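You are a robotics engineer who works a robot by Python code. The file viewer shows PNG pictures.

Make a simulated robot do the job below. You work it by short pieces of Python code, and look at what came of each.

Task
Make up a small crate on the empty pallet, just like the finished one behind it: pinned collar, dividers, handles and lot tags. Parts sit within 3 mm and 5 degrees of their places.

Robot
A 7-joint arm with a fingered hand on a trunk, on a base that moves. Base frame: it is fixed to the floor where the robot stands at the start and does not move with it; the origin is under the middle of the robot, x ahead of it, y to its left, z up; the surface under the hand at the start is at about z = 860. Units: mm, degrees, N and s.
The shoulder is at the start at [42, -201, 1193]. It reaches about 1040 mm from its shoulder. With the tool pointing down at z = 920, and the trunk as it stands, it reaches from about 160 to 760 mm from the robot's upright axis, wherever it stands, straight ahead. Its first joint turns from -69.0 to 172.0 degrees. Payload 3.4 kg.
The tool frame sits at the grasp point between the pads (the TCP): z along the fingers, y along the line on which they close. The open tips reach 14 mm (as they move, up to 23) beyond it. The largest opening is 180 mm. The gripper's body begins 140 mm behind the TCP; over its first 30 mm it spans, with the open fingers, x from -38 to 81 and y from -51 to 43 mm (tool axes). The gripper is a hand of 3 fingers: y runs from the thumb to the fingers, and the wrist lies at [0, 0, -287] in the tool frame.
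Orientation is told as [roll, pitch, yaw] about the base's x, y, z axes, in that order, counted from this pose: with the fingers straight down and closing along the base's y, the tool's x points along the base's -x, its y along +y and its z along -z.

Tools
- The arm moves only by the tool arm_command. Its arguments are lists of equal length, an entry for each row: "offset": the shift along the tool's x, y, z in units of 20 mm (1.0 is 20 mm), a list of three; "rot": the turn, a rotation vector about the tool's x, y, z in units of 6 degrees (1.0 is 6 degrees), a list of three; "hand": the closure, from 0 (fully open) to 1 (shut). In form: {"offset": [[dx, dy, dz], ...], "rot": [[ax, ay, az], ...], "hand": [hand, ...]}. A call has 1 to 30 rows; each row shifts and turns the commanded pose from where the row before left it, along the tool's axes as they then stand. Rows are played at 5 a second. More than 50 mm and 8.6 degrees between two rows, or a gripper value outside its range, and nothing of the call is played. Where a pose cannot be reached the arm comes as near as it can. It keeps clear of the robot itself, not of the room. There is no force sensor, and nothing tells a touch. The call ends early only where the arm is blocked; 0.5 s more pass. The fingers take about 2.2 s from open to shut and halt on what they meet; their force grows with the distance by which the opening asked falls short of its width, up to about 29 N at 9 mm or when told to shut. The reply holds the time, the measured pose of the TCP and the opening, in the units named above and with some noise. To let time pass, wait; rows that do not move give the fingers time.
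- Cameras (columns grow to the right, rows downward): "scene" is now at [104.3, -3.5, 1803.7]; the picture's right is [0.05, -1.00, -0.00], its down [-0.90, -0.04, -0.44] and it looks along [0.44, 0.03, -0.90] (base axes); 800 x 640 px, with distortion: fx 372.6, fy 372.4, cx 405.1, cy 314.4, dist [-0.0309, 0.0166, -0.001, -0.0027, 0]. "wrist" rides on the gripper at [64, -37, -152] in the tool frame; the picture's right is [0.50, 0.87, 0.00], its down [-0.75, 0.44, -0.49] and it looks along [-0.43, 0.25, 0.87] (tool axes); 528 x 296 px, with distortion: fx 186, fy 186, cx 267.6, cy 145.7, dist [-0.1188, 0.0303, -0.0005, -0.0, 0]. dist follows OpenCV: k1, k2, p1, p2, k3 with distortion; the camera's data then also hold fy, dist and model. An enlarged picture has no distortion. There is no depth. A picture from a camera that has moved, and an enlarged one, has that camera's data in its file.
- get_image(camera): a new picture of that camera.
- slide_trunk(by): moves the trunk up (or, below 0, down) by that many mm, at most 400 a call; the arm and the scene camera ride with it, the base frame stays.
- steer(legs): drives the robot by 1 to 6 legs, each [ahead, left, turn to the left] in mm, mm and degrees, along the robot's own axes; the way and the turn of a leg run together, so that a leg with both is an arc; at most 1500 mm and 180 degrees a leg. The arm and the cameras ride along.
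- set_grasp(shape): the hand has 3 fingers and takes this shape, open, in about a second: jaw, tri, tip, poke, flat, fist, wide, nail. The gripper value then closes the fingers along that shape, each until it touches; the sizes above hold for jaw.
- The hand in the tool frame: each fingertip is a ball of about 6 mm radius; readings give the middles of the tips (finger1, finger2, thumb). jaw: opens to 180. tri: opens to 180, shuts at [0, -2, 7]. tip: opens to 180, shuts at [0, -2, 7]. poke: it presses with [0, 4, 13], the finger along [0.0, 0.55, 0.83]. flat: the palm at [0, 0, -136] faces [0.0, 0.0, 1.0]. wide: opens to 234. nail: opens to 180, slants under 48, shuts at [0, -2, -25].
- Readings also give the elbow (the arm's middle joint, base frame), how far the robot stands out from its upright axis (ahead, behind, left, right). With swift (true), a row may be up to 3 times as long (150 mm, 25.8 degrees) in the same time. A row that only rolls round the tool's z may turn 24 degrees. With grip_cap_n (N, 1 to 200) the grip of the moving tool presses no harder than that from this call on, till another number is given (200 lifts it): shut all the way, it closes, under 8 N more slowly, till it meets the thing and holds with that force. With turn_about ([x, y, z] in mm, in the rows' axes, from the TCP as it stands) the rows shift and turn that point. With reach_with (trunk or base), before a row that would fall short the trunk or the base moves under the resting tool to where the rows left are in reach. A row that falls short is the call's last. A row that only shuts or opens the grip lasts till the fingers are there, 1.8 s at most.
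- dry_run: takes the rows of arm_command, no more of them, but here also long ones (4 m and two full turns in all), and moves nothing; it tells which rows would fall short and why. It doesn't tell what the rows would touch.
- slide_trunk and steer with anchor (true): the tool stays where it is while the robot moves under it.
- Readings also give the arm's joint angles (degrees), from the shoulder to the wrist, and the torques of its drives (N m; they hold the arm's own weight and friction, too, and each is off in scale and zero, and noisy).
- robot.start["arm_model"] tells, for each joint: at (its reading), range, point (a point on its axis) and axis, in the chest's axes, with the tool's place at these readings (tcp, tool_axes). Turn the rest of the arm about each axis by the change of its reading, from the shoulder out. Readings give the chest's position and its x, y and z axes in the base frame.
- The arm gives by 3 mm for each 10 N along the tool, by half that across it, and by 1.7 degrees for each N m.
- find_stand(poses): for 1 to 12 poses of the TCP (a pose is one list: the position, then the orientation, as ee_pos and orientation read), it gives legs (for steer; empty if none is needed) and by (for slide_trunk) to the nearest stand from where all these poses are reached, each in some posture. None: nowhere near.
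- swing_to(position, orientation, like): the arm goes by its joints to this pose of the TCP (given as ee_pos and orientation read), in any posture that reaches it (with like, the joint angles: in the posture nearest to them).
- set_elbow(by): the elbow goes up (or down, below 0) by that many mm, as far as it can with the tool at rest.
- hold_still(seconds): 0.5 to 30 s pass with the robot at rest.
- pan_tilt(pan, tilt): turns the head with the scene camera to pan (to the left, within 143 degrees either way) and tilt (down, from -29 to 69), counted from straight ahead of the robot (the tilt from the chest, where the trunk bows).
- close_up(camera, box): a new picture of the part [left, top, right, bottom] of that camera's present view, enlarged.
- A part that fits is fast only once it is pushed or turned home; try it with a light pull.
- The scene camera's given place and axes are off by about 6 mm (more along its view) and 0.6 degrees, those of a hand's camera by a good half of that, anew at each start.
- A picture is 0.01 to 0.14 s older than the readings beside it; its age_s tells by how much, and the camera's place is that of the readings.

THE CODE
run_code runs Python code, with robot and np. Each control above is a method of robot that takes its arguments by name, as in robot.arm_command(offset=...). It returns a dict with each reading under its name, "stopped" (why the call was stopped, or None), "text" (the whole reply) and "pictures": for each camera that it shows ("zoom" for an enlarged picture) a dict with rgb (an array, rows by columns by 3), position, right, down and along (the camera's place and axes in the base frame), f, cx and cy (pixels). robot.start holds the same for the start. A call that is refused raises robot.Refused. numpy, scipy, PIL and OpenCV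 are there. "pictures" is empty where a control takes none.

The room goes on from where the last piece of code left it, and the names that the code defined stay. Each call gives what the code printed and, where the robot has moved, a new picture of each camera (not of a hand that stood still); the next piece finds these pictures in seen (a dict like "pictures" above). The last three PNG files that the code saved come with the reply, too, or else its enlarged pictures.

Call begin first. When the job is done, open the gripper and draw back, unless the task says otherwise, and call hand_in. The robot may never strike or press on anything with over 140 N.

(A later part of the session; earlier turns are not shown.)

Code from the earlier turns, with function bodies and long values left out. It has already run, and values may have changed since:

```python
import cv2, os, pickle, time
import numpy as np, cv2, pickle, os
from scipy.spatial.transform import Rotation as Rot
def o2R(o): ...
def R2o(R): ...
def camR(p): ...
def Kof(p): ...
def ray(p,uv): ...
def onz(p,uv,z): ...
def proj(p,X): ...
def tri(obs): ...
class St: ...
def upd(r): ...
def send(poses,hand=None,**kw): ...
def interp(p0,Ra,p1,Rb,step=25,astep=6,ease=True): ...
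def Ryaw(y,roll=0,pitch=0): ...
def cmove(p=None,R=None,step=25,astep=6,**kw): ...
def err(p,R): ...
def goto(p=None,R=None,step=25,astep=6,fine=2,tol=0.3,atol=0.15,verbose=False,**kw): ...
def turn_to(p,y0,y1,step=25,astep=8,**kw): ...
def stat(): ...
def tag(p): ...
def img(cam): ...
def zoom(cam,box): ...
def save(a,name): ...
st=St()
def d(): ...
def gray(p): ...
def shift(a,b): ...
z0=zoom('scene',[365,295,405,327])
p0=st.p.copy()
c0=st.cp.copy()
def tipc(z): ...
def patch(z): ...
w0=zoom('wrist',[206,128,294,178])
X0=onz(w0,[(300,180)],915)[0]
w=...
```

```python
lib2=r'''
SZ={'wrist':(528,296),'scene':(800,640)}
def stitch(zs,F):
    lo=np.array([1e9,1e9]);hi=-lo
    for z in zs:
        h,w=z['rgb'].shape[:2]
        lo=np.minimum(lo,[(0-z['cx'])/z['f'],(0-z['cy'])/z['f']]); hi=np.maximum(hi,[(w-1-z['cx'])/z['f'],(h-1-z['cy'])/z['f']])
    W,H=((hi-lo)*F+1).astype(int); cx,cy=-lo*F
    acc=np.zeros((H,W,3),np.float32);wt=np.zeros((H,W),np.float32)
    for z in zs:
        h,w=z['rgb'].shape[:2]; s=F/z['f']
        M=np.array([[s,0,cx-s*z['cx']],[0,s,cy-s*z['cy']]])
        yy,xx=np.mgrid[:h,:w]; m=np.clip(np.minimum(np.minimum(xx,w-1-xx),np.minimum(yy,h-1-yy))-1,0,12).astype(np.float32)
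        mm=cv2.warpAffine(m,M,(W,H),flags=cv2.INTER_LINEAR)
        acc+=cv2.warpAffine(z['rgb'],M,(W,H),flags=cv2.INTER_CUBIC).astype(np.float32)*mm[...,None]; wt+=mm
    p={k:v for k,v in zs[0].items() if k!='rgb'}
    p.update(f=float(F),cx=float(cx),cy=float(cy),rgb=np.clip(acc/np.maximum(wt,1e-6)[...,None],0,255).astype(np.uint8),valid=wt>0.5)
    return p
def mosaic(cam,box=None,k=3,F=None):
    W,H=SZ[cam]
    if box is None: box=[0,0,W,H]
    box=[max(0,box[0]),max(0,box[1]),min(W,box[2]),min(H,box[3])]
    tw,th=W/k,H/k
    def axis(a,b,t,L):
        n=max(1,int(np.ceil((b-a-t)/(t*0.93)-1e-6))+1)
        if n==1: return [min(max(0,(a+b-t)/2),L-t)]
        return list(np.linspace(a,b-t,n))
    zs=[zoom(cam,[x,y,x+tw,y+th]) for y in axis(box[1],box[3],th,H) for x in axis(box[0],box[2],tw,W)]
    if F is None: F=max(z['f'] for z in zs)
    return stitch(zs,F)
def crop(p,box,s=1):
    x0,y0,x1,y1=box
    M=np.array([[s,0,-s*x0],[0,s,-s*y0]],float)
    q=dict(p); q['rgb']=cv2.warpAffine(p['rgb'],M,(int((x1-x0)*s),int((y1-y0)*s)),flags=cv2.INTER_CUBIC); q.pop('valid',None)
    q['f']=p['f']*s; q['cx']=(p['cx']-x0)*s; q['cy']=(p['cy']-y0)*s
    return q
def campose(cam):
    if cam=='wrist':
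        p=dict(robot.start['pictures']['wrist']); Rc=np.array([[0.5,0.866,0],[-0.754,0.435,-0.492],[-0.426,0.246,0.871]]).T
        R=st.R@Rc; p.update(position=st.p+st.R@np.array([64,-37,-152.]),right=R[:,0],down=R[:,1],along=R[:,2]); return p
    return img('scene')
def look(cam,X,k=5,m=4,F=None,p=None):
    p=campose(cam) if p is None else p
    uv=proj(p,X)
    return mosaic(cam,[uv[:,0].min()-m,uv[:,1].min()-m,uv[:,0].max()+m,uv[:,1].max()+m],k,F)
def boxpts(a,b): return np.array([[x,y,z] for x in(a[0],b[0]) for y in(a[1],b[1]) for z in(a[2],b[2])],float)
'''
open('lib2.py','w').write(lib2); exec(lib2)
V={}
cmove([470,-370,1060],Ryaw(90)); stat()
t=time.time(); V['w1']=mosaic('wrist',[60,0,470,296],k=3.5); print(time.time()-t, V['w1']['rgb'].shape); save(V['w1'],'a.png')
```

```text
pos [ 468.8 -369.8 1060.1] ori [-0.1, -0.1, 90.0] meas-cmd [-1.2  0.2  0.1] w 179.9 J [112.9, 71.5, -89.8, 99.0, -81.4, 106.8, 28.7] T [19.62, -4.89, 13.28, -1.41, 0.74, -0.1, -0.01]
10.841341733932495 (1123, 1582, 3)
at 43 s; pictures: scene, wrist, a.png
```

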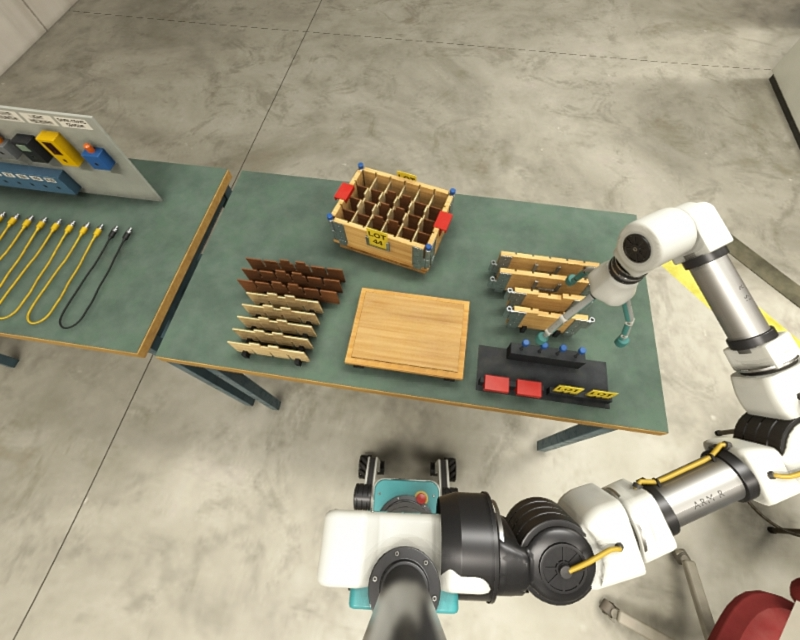

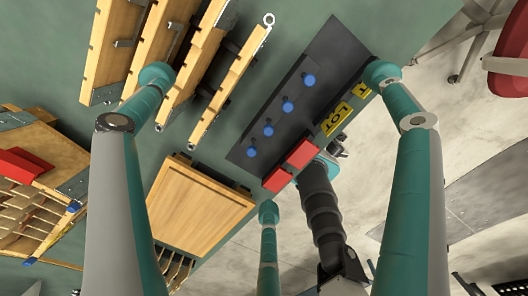

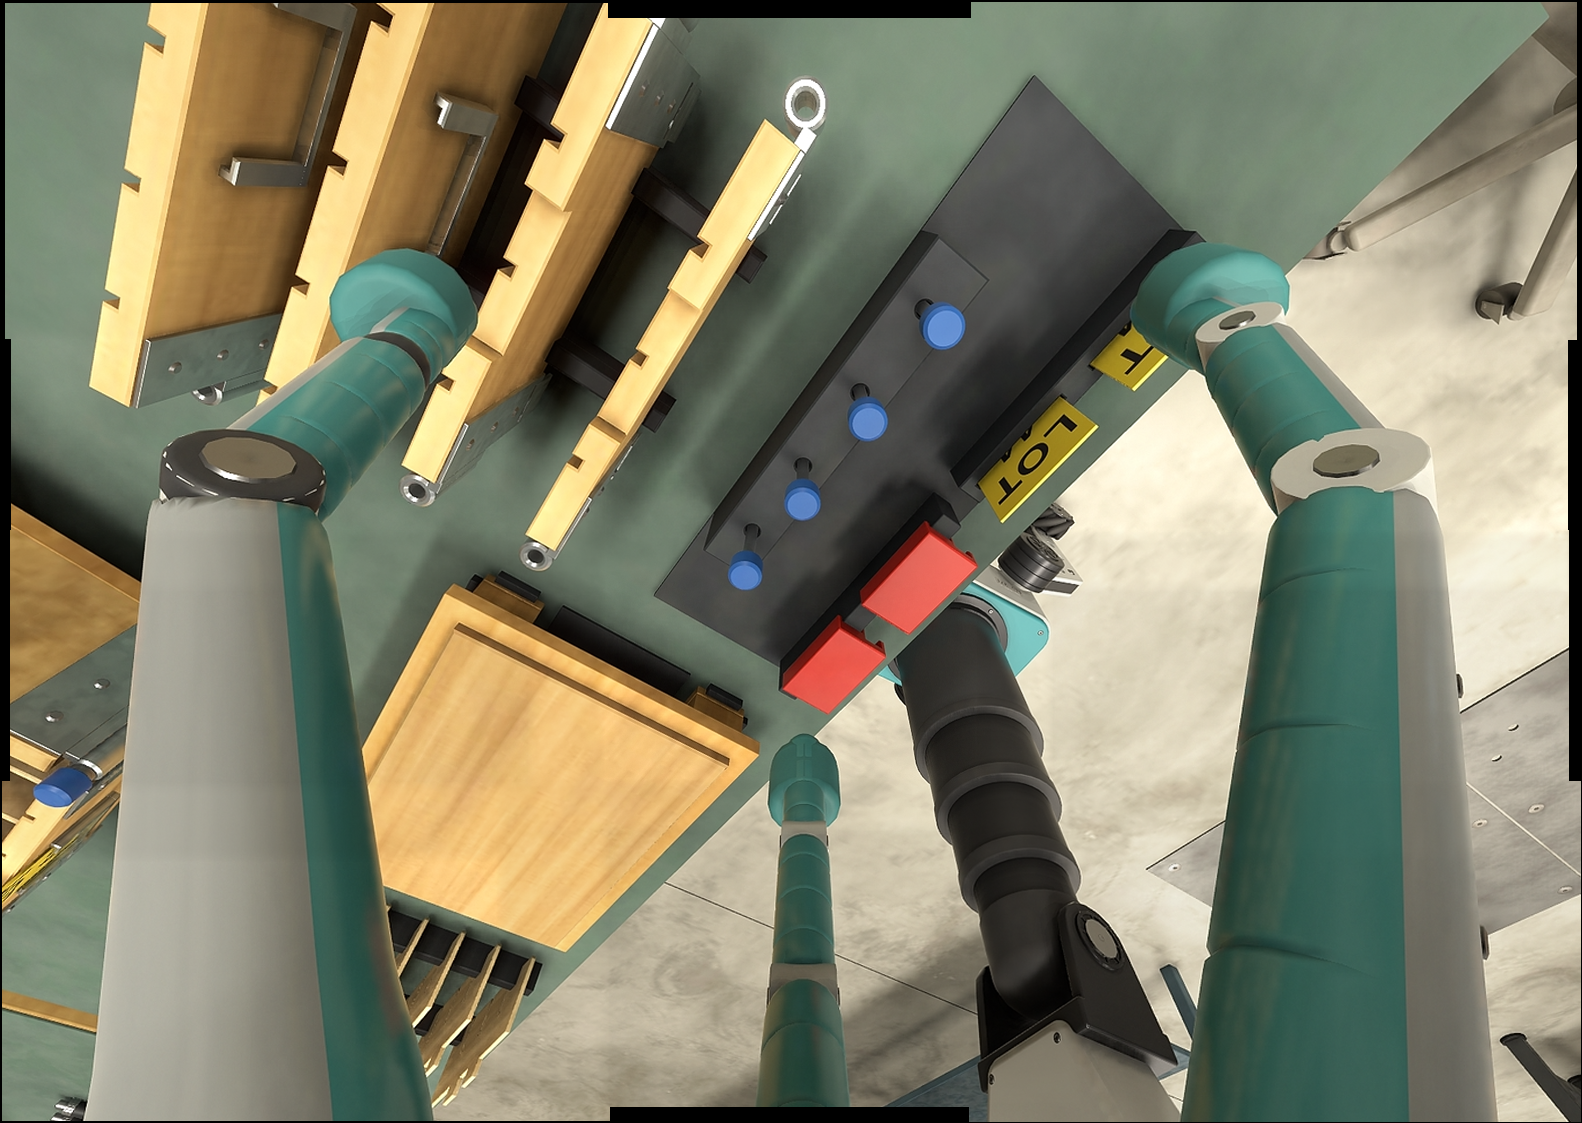

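```python
cmove([330,-520,1150],Ryaw(90)); stat()
V['s1']=mosaic('scene',[220,150,625,415],k=5.5); print(V['s1']['rgb'].shape,V['s1']['f']); save(V['s1'],'a.png')
turn_to([450,-380,1090],90,0)
cmove([430,-400,1050],Ryaw(0)); stat()
V['w2']=mosaic('wrist',[60,0,470,296],k=3.5); save(V['w2'],'b.png')
cmove([620,-120,1080],Ryaw(0)); stat()
V['w3']=mosaic('wrist',[60,0,470,296],k=3.5); save(V['w3'],'c.png')
```

```text
pos [ 382.2 -465.2 1115.5] ori [-0.1, -0.1, 90.0] meas-cmd [ 52.2  54.8 -34.5] w 179.9 J [129.7, 86.1, -98.7, 101.3, -81.9, 116.5, 16.8] T [14.0, -10.04, 12.12, -1.23, 0.77, -0.01, -0.01]
(1477, 2244, 3) 2040.2
pos [ 481.  -345.9 1016.1] ori [0.0, -0.2, -0.1] meas-cmd [ 51.   54.1 -33.9] w 179.9 J [124.3, 68.6, -113.2, 101.2, -78.8, 93.3, 120.7] T [19.86, -7.24, 13.52, -1.67, 0.96, -0.03, 0.04]
pos [ 670.1  -64.9 1047.7] ori [0.0, -0.1, -0.1] meas-cmd [ 50.1  55.1 -32.3] w 179.9 J [114.1, 18.5, -108.3, 56.3, -68.1, 91.2, 124.9] T [32.4, -0.42, 11.29, -3.15, 0.83, -0.17, -0.04]
at 54 s; pictures: scene, wrist, b.png, c.png
```

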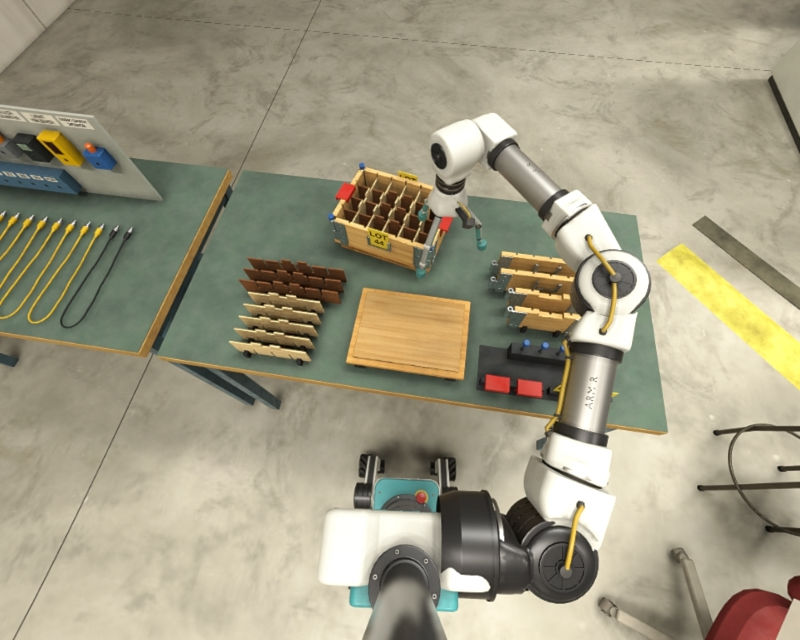

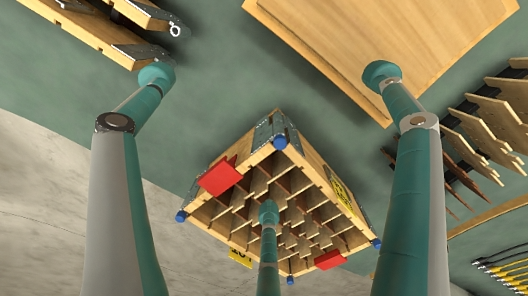

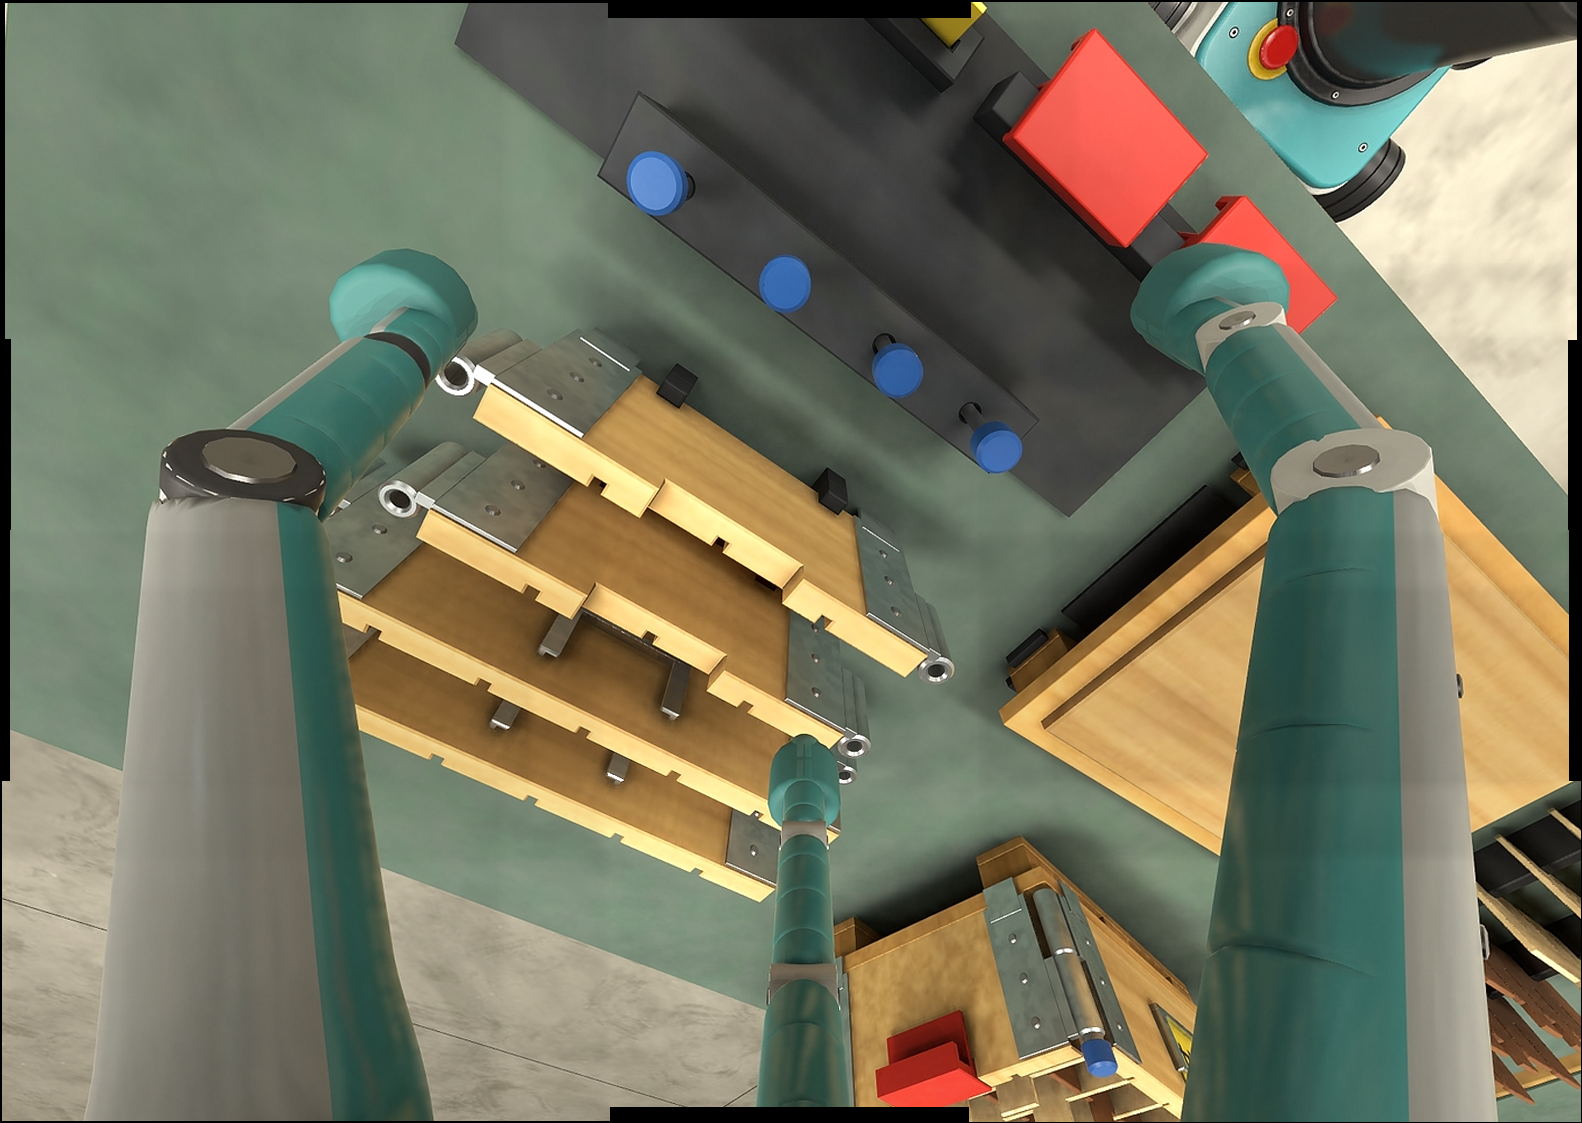

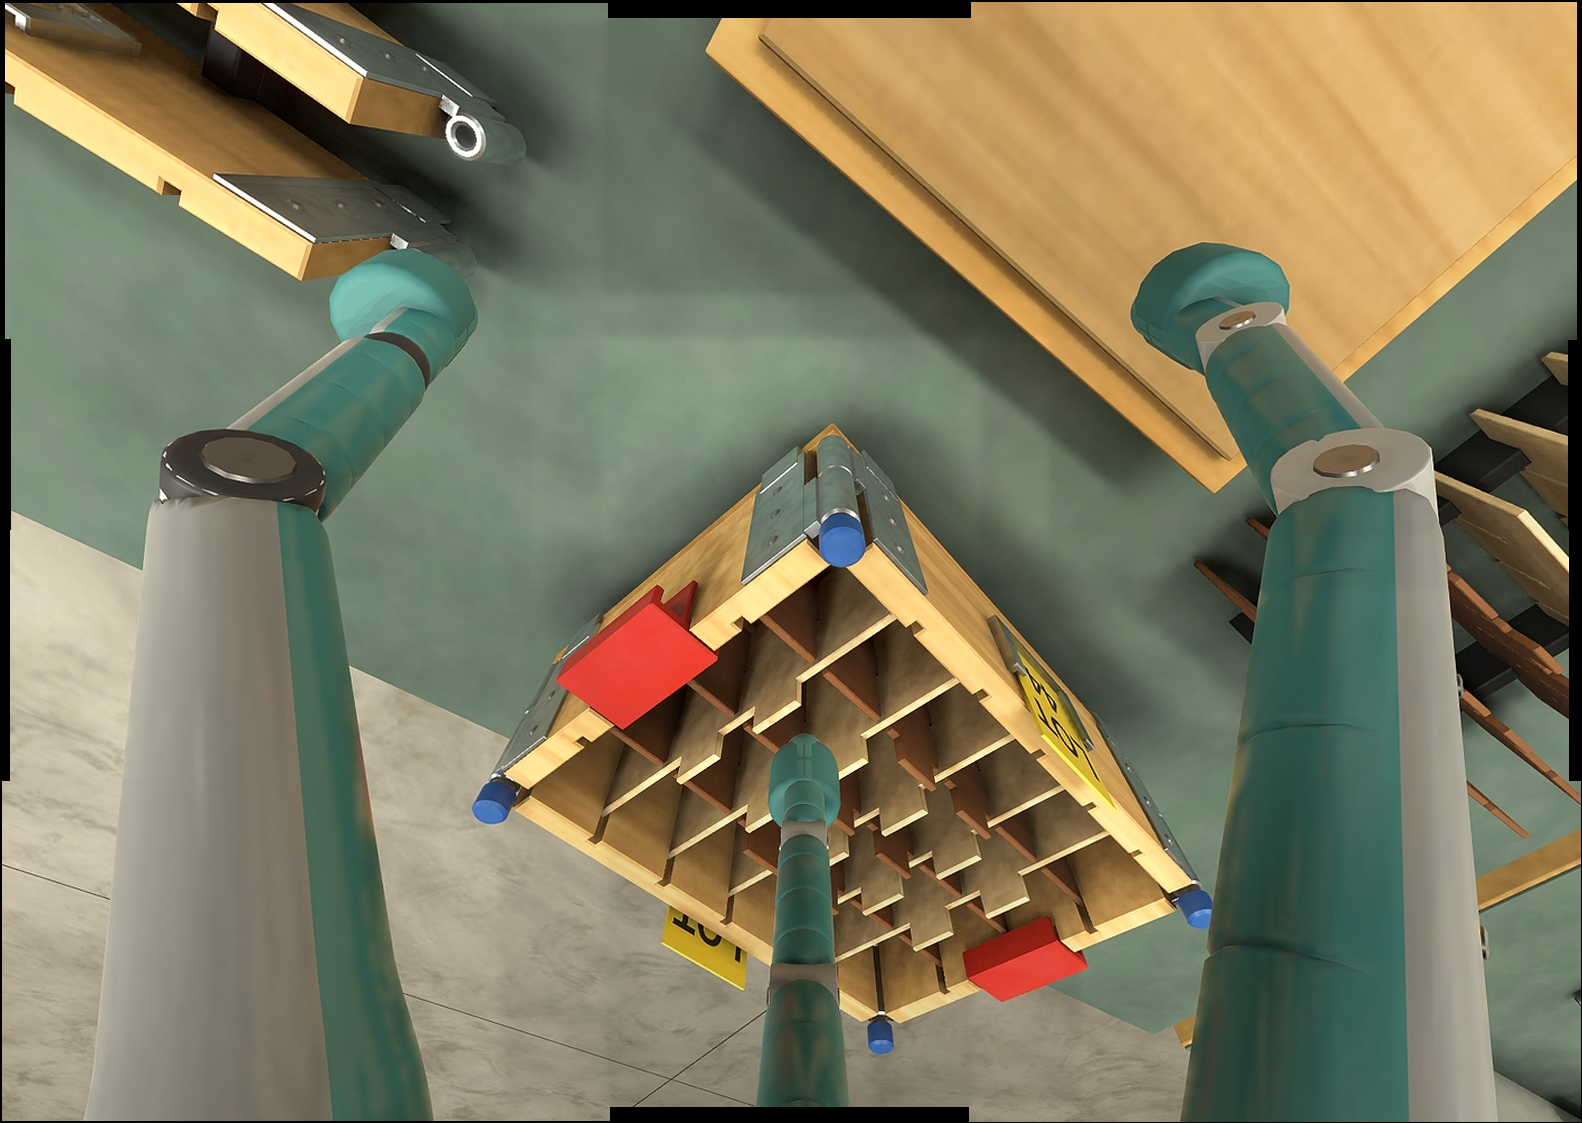

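```python
st.cp=st.cp+np.array([51.1,54.7,-33.6])
r=robot.dry_run(offset=[[0,0,-12.]],rot=[[0,0,0]],hand=[0]); print(r)
r=robot.dry_run(offset=[[0,0,-1.]],rot=[[0,0,0]],hand=[0]); print(r)
r=robot.dry_run(offset=[[0,0,-2.5]]*3+[[2.5,0,0]]*10,rot=[[0,0,0]]*13,hand=[0]*13); print(r)
print(open('now.json').read()[:1500])
```

```text
{'stopped': None, 'text': 'every row is in reach\nfingertips at the last pose, as now bent (base frame): [[587.0, -18.0, 1279.0], [753.0, -18.0, 1280.0], [670.0, -162.0, 1280.0]]', 'every row is in reach': '', 'fingertips at the last pose, as now bent (base frame)': [[587.0, -18.0, 1279.0], [753.0, -18.0, 1280.0], [670.0, -162.0, 1280.0]], 'pictures': {}}
{'stopped': None, 'text': 'every row is in reach\nfingertips at the last pose, as now bent (base frame): [[588.0, -18.0, 1059.0], [754.0, -18.0, 1060.0], [671.0, -162.0, 1060.0]]', 'every row is in reach': '', 'fingertips at the last pose, as now bent (base frame)': [[588.0, -18.0, 1059.0], [754.0, -18.0, 1060.0], [671.0, -162.0, 1060.0]], 'pictures': {}}
{'stopped': None, 'text': "would fall short: row 13 (row 13: the arm would meet the robot's body; short by 21.0 mm and 0.0 degrees; the last pose is in reach with the trunk moved by -100.0 mm; with reach_with the robot looks for a place from which the rows are in reach)\nfingertips at the last pose, as now bent (base frame): [[88.0, -18.0, 1188.0], [254.0, -18.0, 1188.0], [171.0, -162.0, 1188.0]]", 'would fall short': "row 13 (row 13: the arm would meet the robot's body; short by 21.0 mm and 0.0 degrees; the last pose is in reach with the trunk moved by -100.0 mm; with reach_with the robot looks for a place from which the rows are in reach)", 'fingertips at the last pose, as now bent (base frame)': [[88.0, -18.0, 1188.0], [254.0, -18.0, 1188.0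], [171.0, -162.0, 1188.0]], 'pictures': {}}
{"scene": "pics/168_scene", "wrist": "pics/168_wrist"}
at 54 s; pictures: scene, wrist
```

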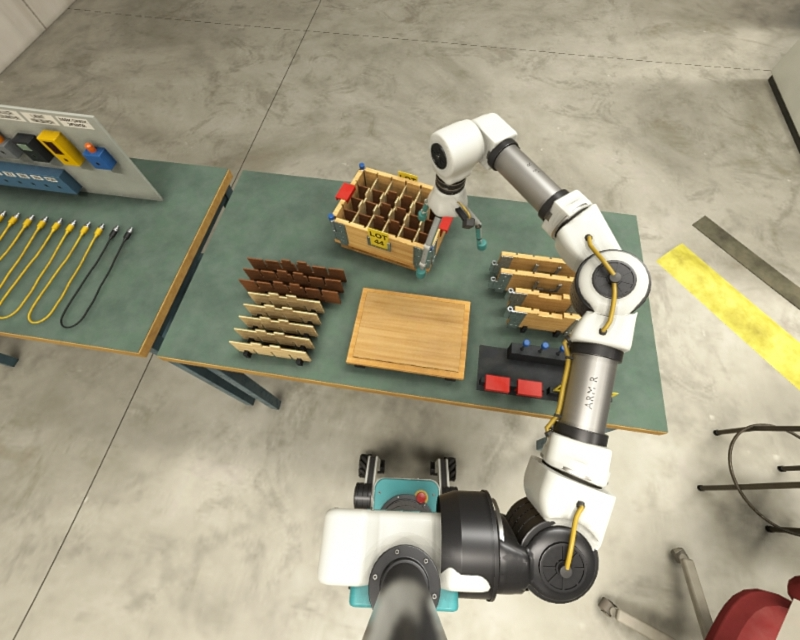

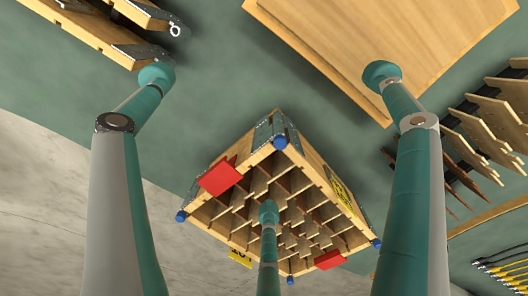

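View /workdir/runs/start0/a.png

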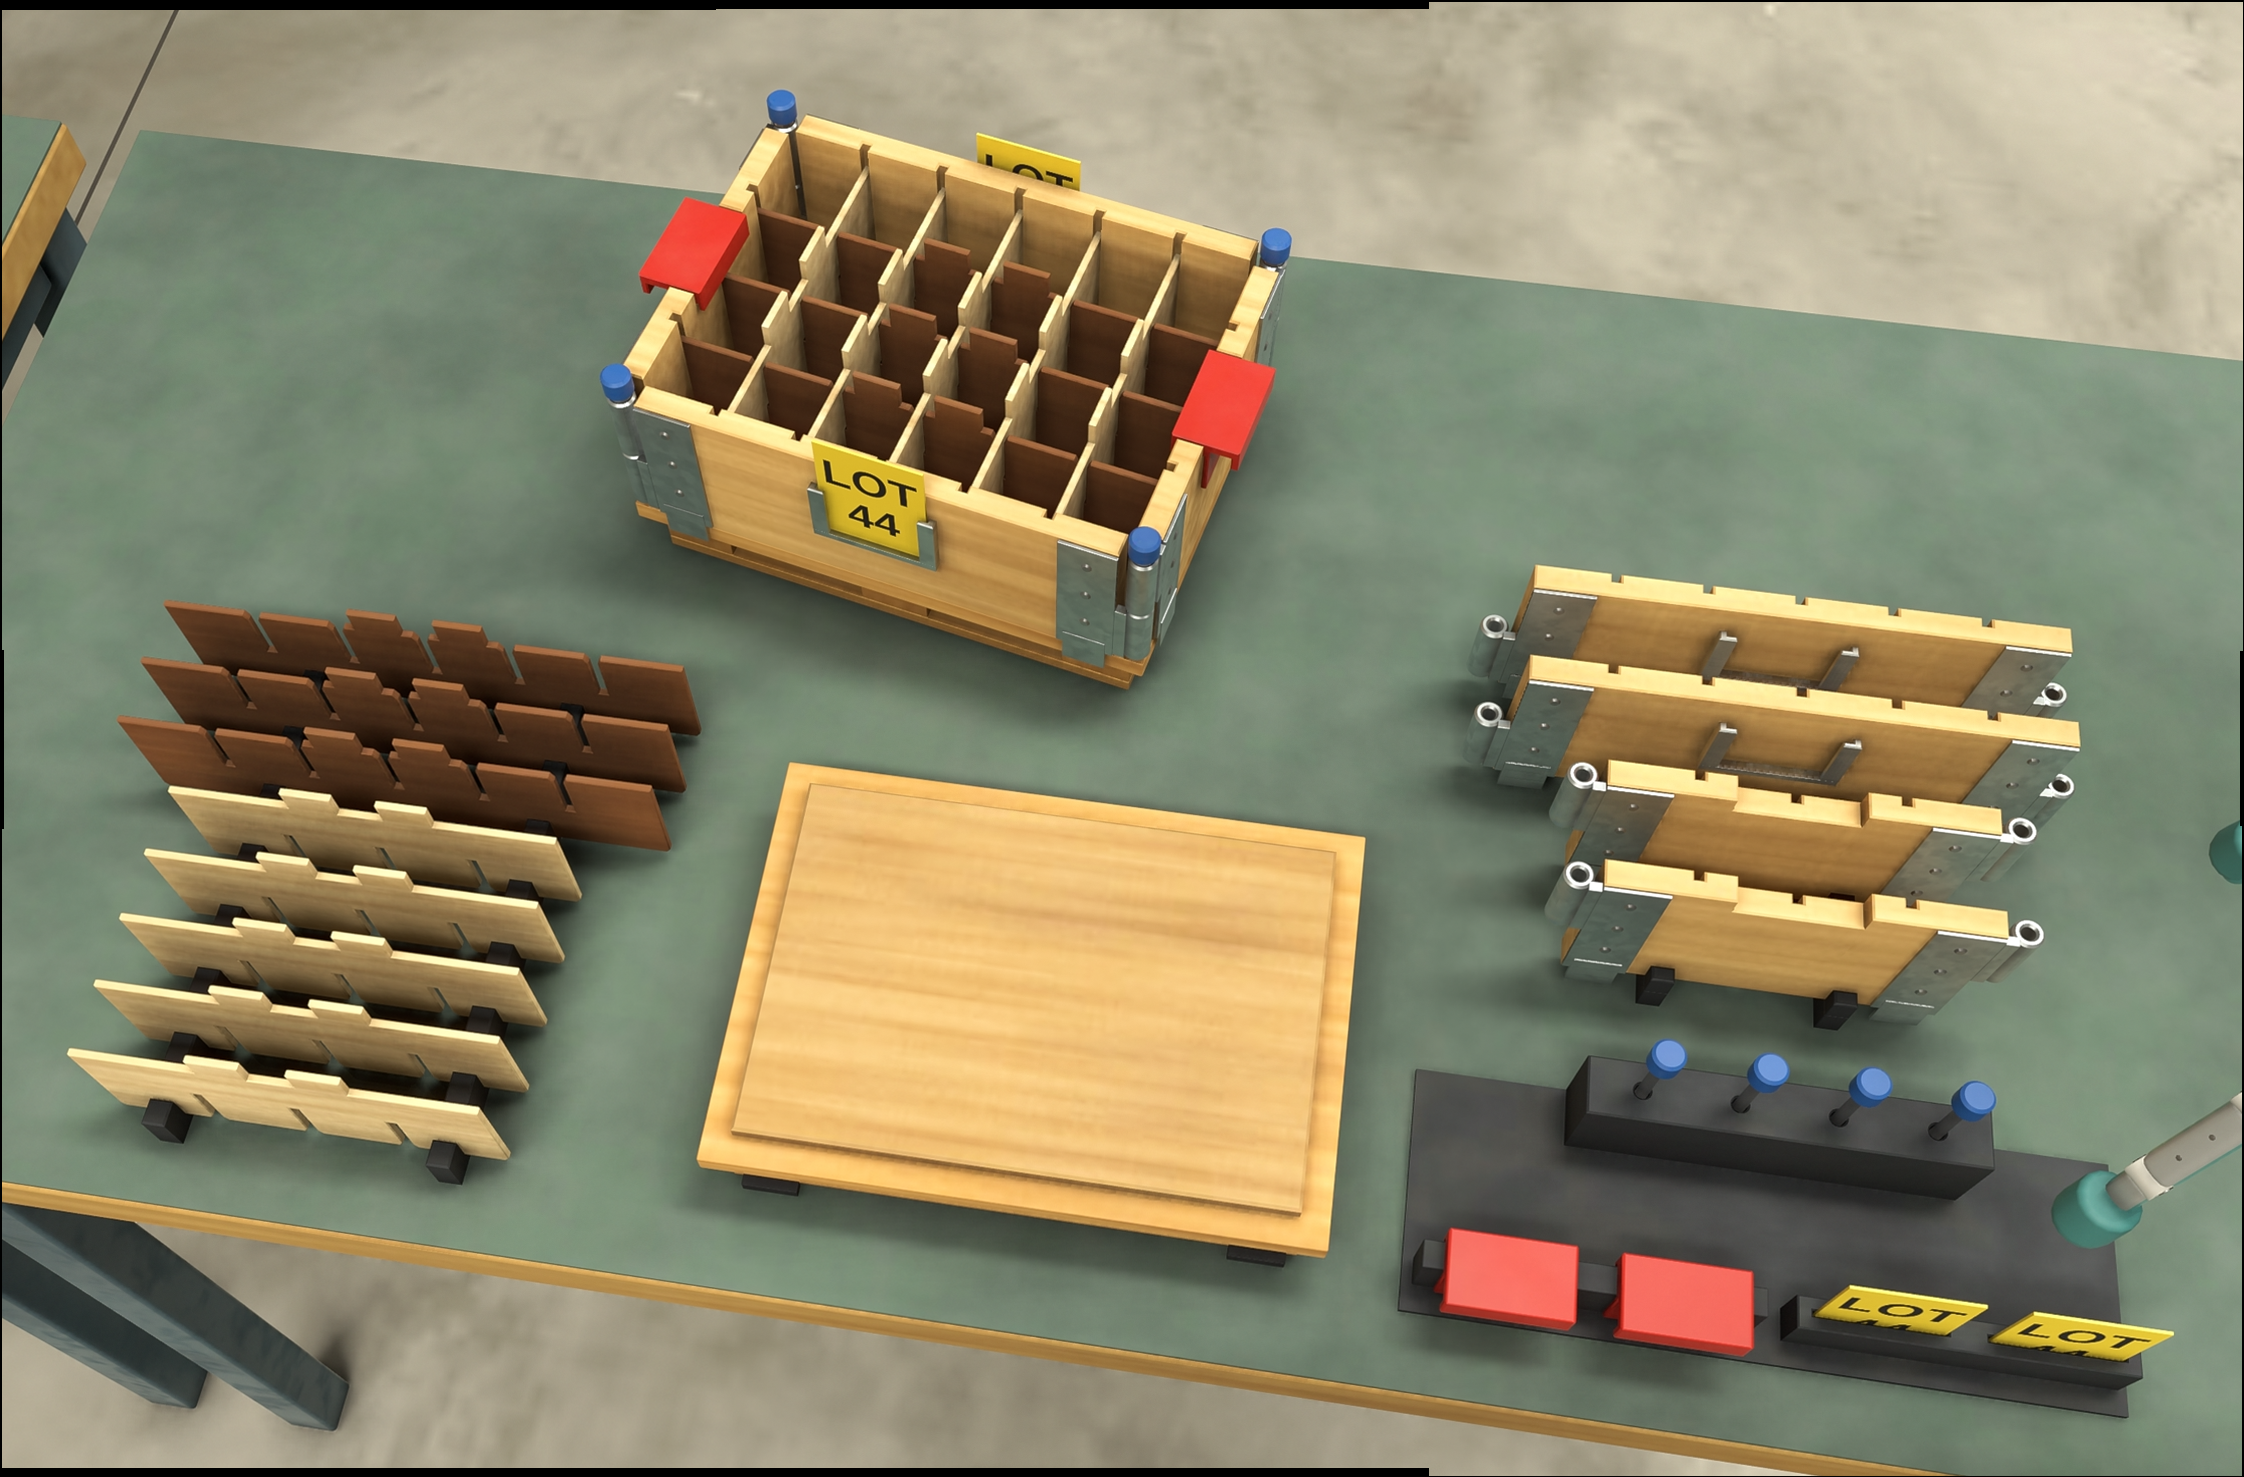

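```python
lib3=r'''
def rows(poses,p,R):
    off=[];rot=[]
    for (q,Q) in poses:
        off.append((R.T@(q-p)/20).tolist()); rot.append((Rot.from_matrix(R.T@Q).as_rotvec(degrees=True)/6).tolist()); p,R=np.array(q,float),Q
    return off,rot
def dry(poses):
    if len(poses)>30:
        idx=np.unique(np.round(np.linspace(0,len(poses)-1,30)).astype(int)); poses=[poses[i] for i in idx]
    off,rot=rows(poses,st.cp,st.cR)
    r=robot.dry_run(offset=off,rot=rot,hand=[st.hand]*len(off))
    return r.get('would fall short')
def send(poses,hand=None,check=None,lim=6,**kw):
    r=None
    if check is None: check=np.linalg.norm(poses[-1][0]-st.cp)>8 or len(poses)>8
    if check:
        m=dry(poses)
        if m: raise RuntimeError('dry run: '+m)
    if hand is not None and np.isscalar(hand): st.hand=float(hand); hand=None
    for k in range(0,len(poses),30):
        ch=poses[k:k+30]; off,rot=rows(ch,st.cp,st.cR)
        h=[st.hand]*len(off) if hand is None else [float(x) for x in hand[k:k+30]]
        r=upd(robot.arm_command(offset=off,rot=rot,hand=h,**kw)); st.hand=h[-1]
        st.cp,st.cR=np.array(ch[-1][0],float),ch[-1][1]
        st.log.append((r['t'],st.cp.copy(),st.p.copy(),r['joint torques']))
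        if r['stopped'] or 'short' in r['text']:
            print(r['text']); st.cp,st.cR=st.p.copy(),st.R.copy(); raise RuntimeError('stopped or short; cmd reset to measured')
        if np.linalg.norm(st.p-st.cp)>lim:
            print(r['text']); raise RuntimeError('deviation %s'%(st.p-st.cp))
    return r
def yawof(R): 
    y=R2o(R)[2]; return y
def d(): 
    return np.r_[st.p-st.cp, Rot.from_matrix(st.R@st.cR.T).as_rotvec(degrees=True)]
'''
open('lib3.py','w').write(lib3); exec(lib3); st.log=[]
def sv(n,box=[60,0,470,296],k=3.5):
    send([(st.cp,st.cR)]*2); stat(); V[n]=mosaic('wrist',box,k=k); save(V[n],n+'.jpg')
cmove([670,-65,1100]); cmove([480,-60,1080],Ryaw(0)); sv('w4')
cmove([470,150,1070],Ryaw(0)); sv('w5')
turn_to([540,120,1070],0,90); sv('w6')
cmove([560,-110,1070]); sv('w7')
turn_to([560,30,1070],90,180); sv('w8')
cmove([600,-260,1070]); sv('w9')
turn_to([450,-200,1070],180,270); sv('w10')
cmove([440,90,1070]); sv('w11')
pickle.dump(V,open('V.pkl','wb'))
def sheet(ims,n=2,s=0.5):
    ims=[cv2.resize(i['rgb'] if isinstance(i,dict) else i,None,fx=s,fy=s,interpolation=cv2.INTER_AREA) for i in ims]
    H=max(i.shape[0] for i in ims);W=max(i.shape[1] for i in ims)
    out=np.zeros((H*((len(ims)+n-1)//n),W*n,3),np.uint8)
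    for k,i in enumerate(ims): out[(k//n)*H:(k//n)*H+i.shape[0],(k%n)*W:(k%n)*W+i.shape[1]]=i
    return out
save(sheet([V['w%d'%i] for i in range(4,8)]),'a.png');save(sheet([V['w%d'%i] for i in range(8,12)]),'b.png')
```

```text
pos [ 477.6  -59.9 1079.3] ori [0.0, -0.1, -0.1] meas-cmd [-2.4  0.1 -0.7] w 179.9 J [124.0, 33.2, -104.5, 98.3, -65.4, 89.4, 151.7] T [25.33, -1.74, 12.8, -3.46, 0.9, -0.08, -0.07]
pos [ 468.9  149.1 1071.2] ori [0.0, -0.1, 0.0] meas-cmd [-1.1 -0.9  1.2] w 179.9 J [121.7, 4.0, -102.7, 79.4, -61.2, 85.7, 161.1] T [28.31, 3.21, 12.27, -3.72, 0.88, -0.12, -0.03]
pos [ 540.5  120.1 1070. ] ori [0.1, -0.2, 89.8] meas-cmd [0.5 0.1 0. ] w 179.9 J [113.4, 5.9, -95.1, 68.8, -70.9, 94.1, 62.9] T [30.1, 2.47, 12.51, -2.65, 0.85, -0.08, -0.06]
pos [ 560.2 -110.5 1070.4] ori [0.1, -0.2, 89.8] meas-cmd [ 0.2 -0.5  0.4] w 179.9 J [114.5, 35.0, -96.4, 84.4, -74.0, 97.0, 49.6] T [28.49, -1.22, 13.33, -2.35, 0.83, -0.17, -0.04]
pos [ 559.1   30.8 1068.9] ori [0.0, 0.3, 180.0] meas-cmd [-0.9  0.8 -1.1] w 179.9 J [111.2, 17.2, -90.8, 75.1, -75.7, 98.1, -31.1] T [30.86, 1.1, 13.3, -1.95, 0.89, -0.12, -0.02]
pos [ 599.1 -260.8 1071.3] ori [0.0, 0.3, 179.9] meas-cmd [-0.9 -0.8  1.3] w 179.9 J [110.6, 47.0, -90.8, 76.9, -81.9, 103.3, -59.2] T [27.48, -2.53, 13.48, -1.35, 0.88, -0.13, -0.01]
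pos [ 451.5 -199.6 1067. ] ori [0.0, 0.1, -90.2] meas-cmd [ 1.5  0.4 -3. ] w 179.9 J [110.7, 54.4, -84.8, 107.4, -75.3, 104.5, -124.4] T [22.98, -2.98, 12.52, -2.43, 0.82, -0.14, -0.03]
pos [ 438.9   89.2 1070.5] ori [0.0, 0.1, -90.2] meas-cmd [-1.1 -0.8  0.5] w 179.9 J [112.6, 13.5, -86.7, 91.3, -72.3, 96.9, -100.4] T [27.14, 1.19, 13.41, -2.44, 0.87, -0.12, -0.06]
at 86 s; pictures: scene, wrist, a.png, b.png
```

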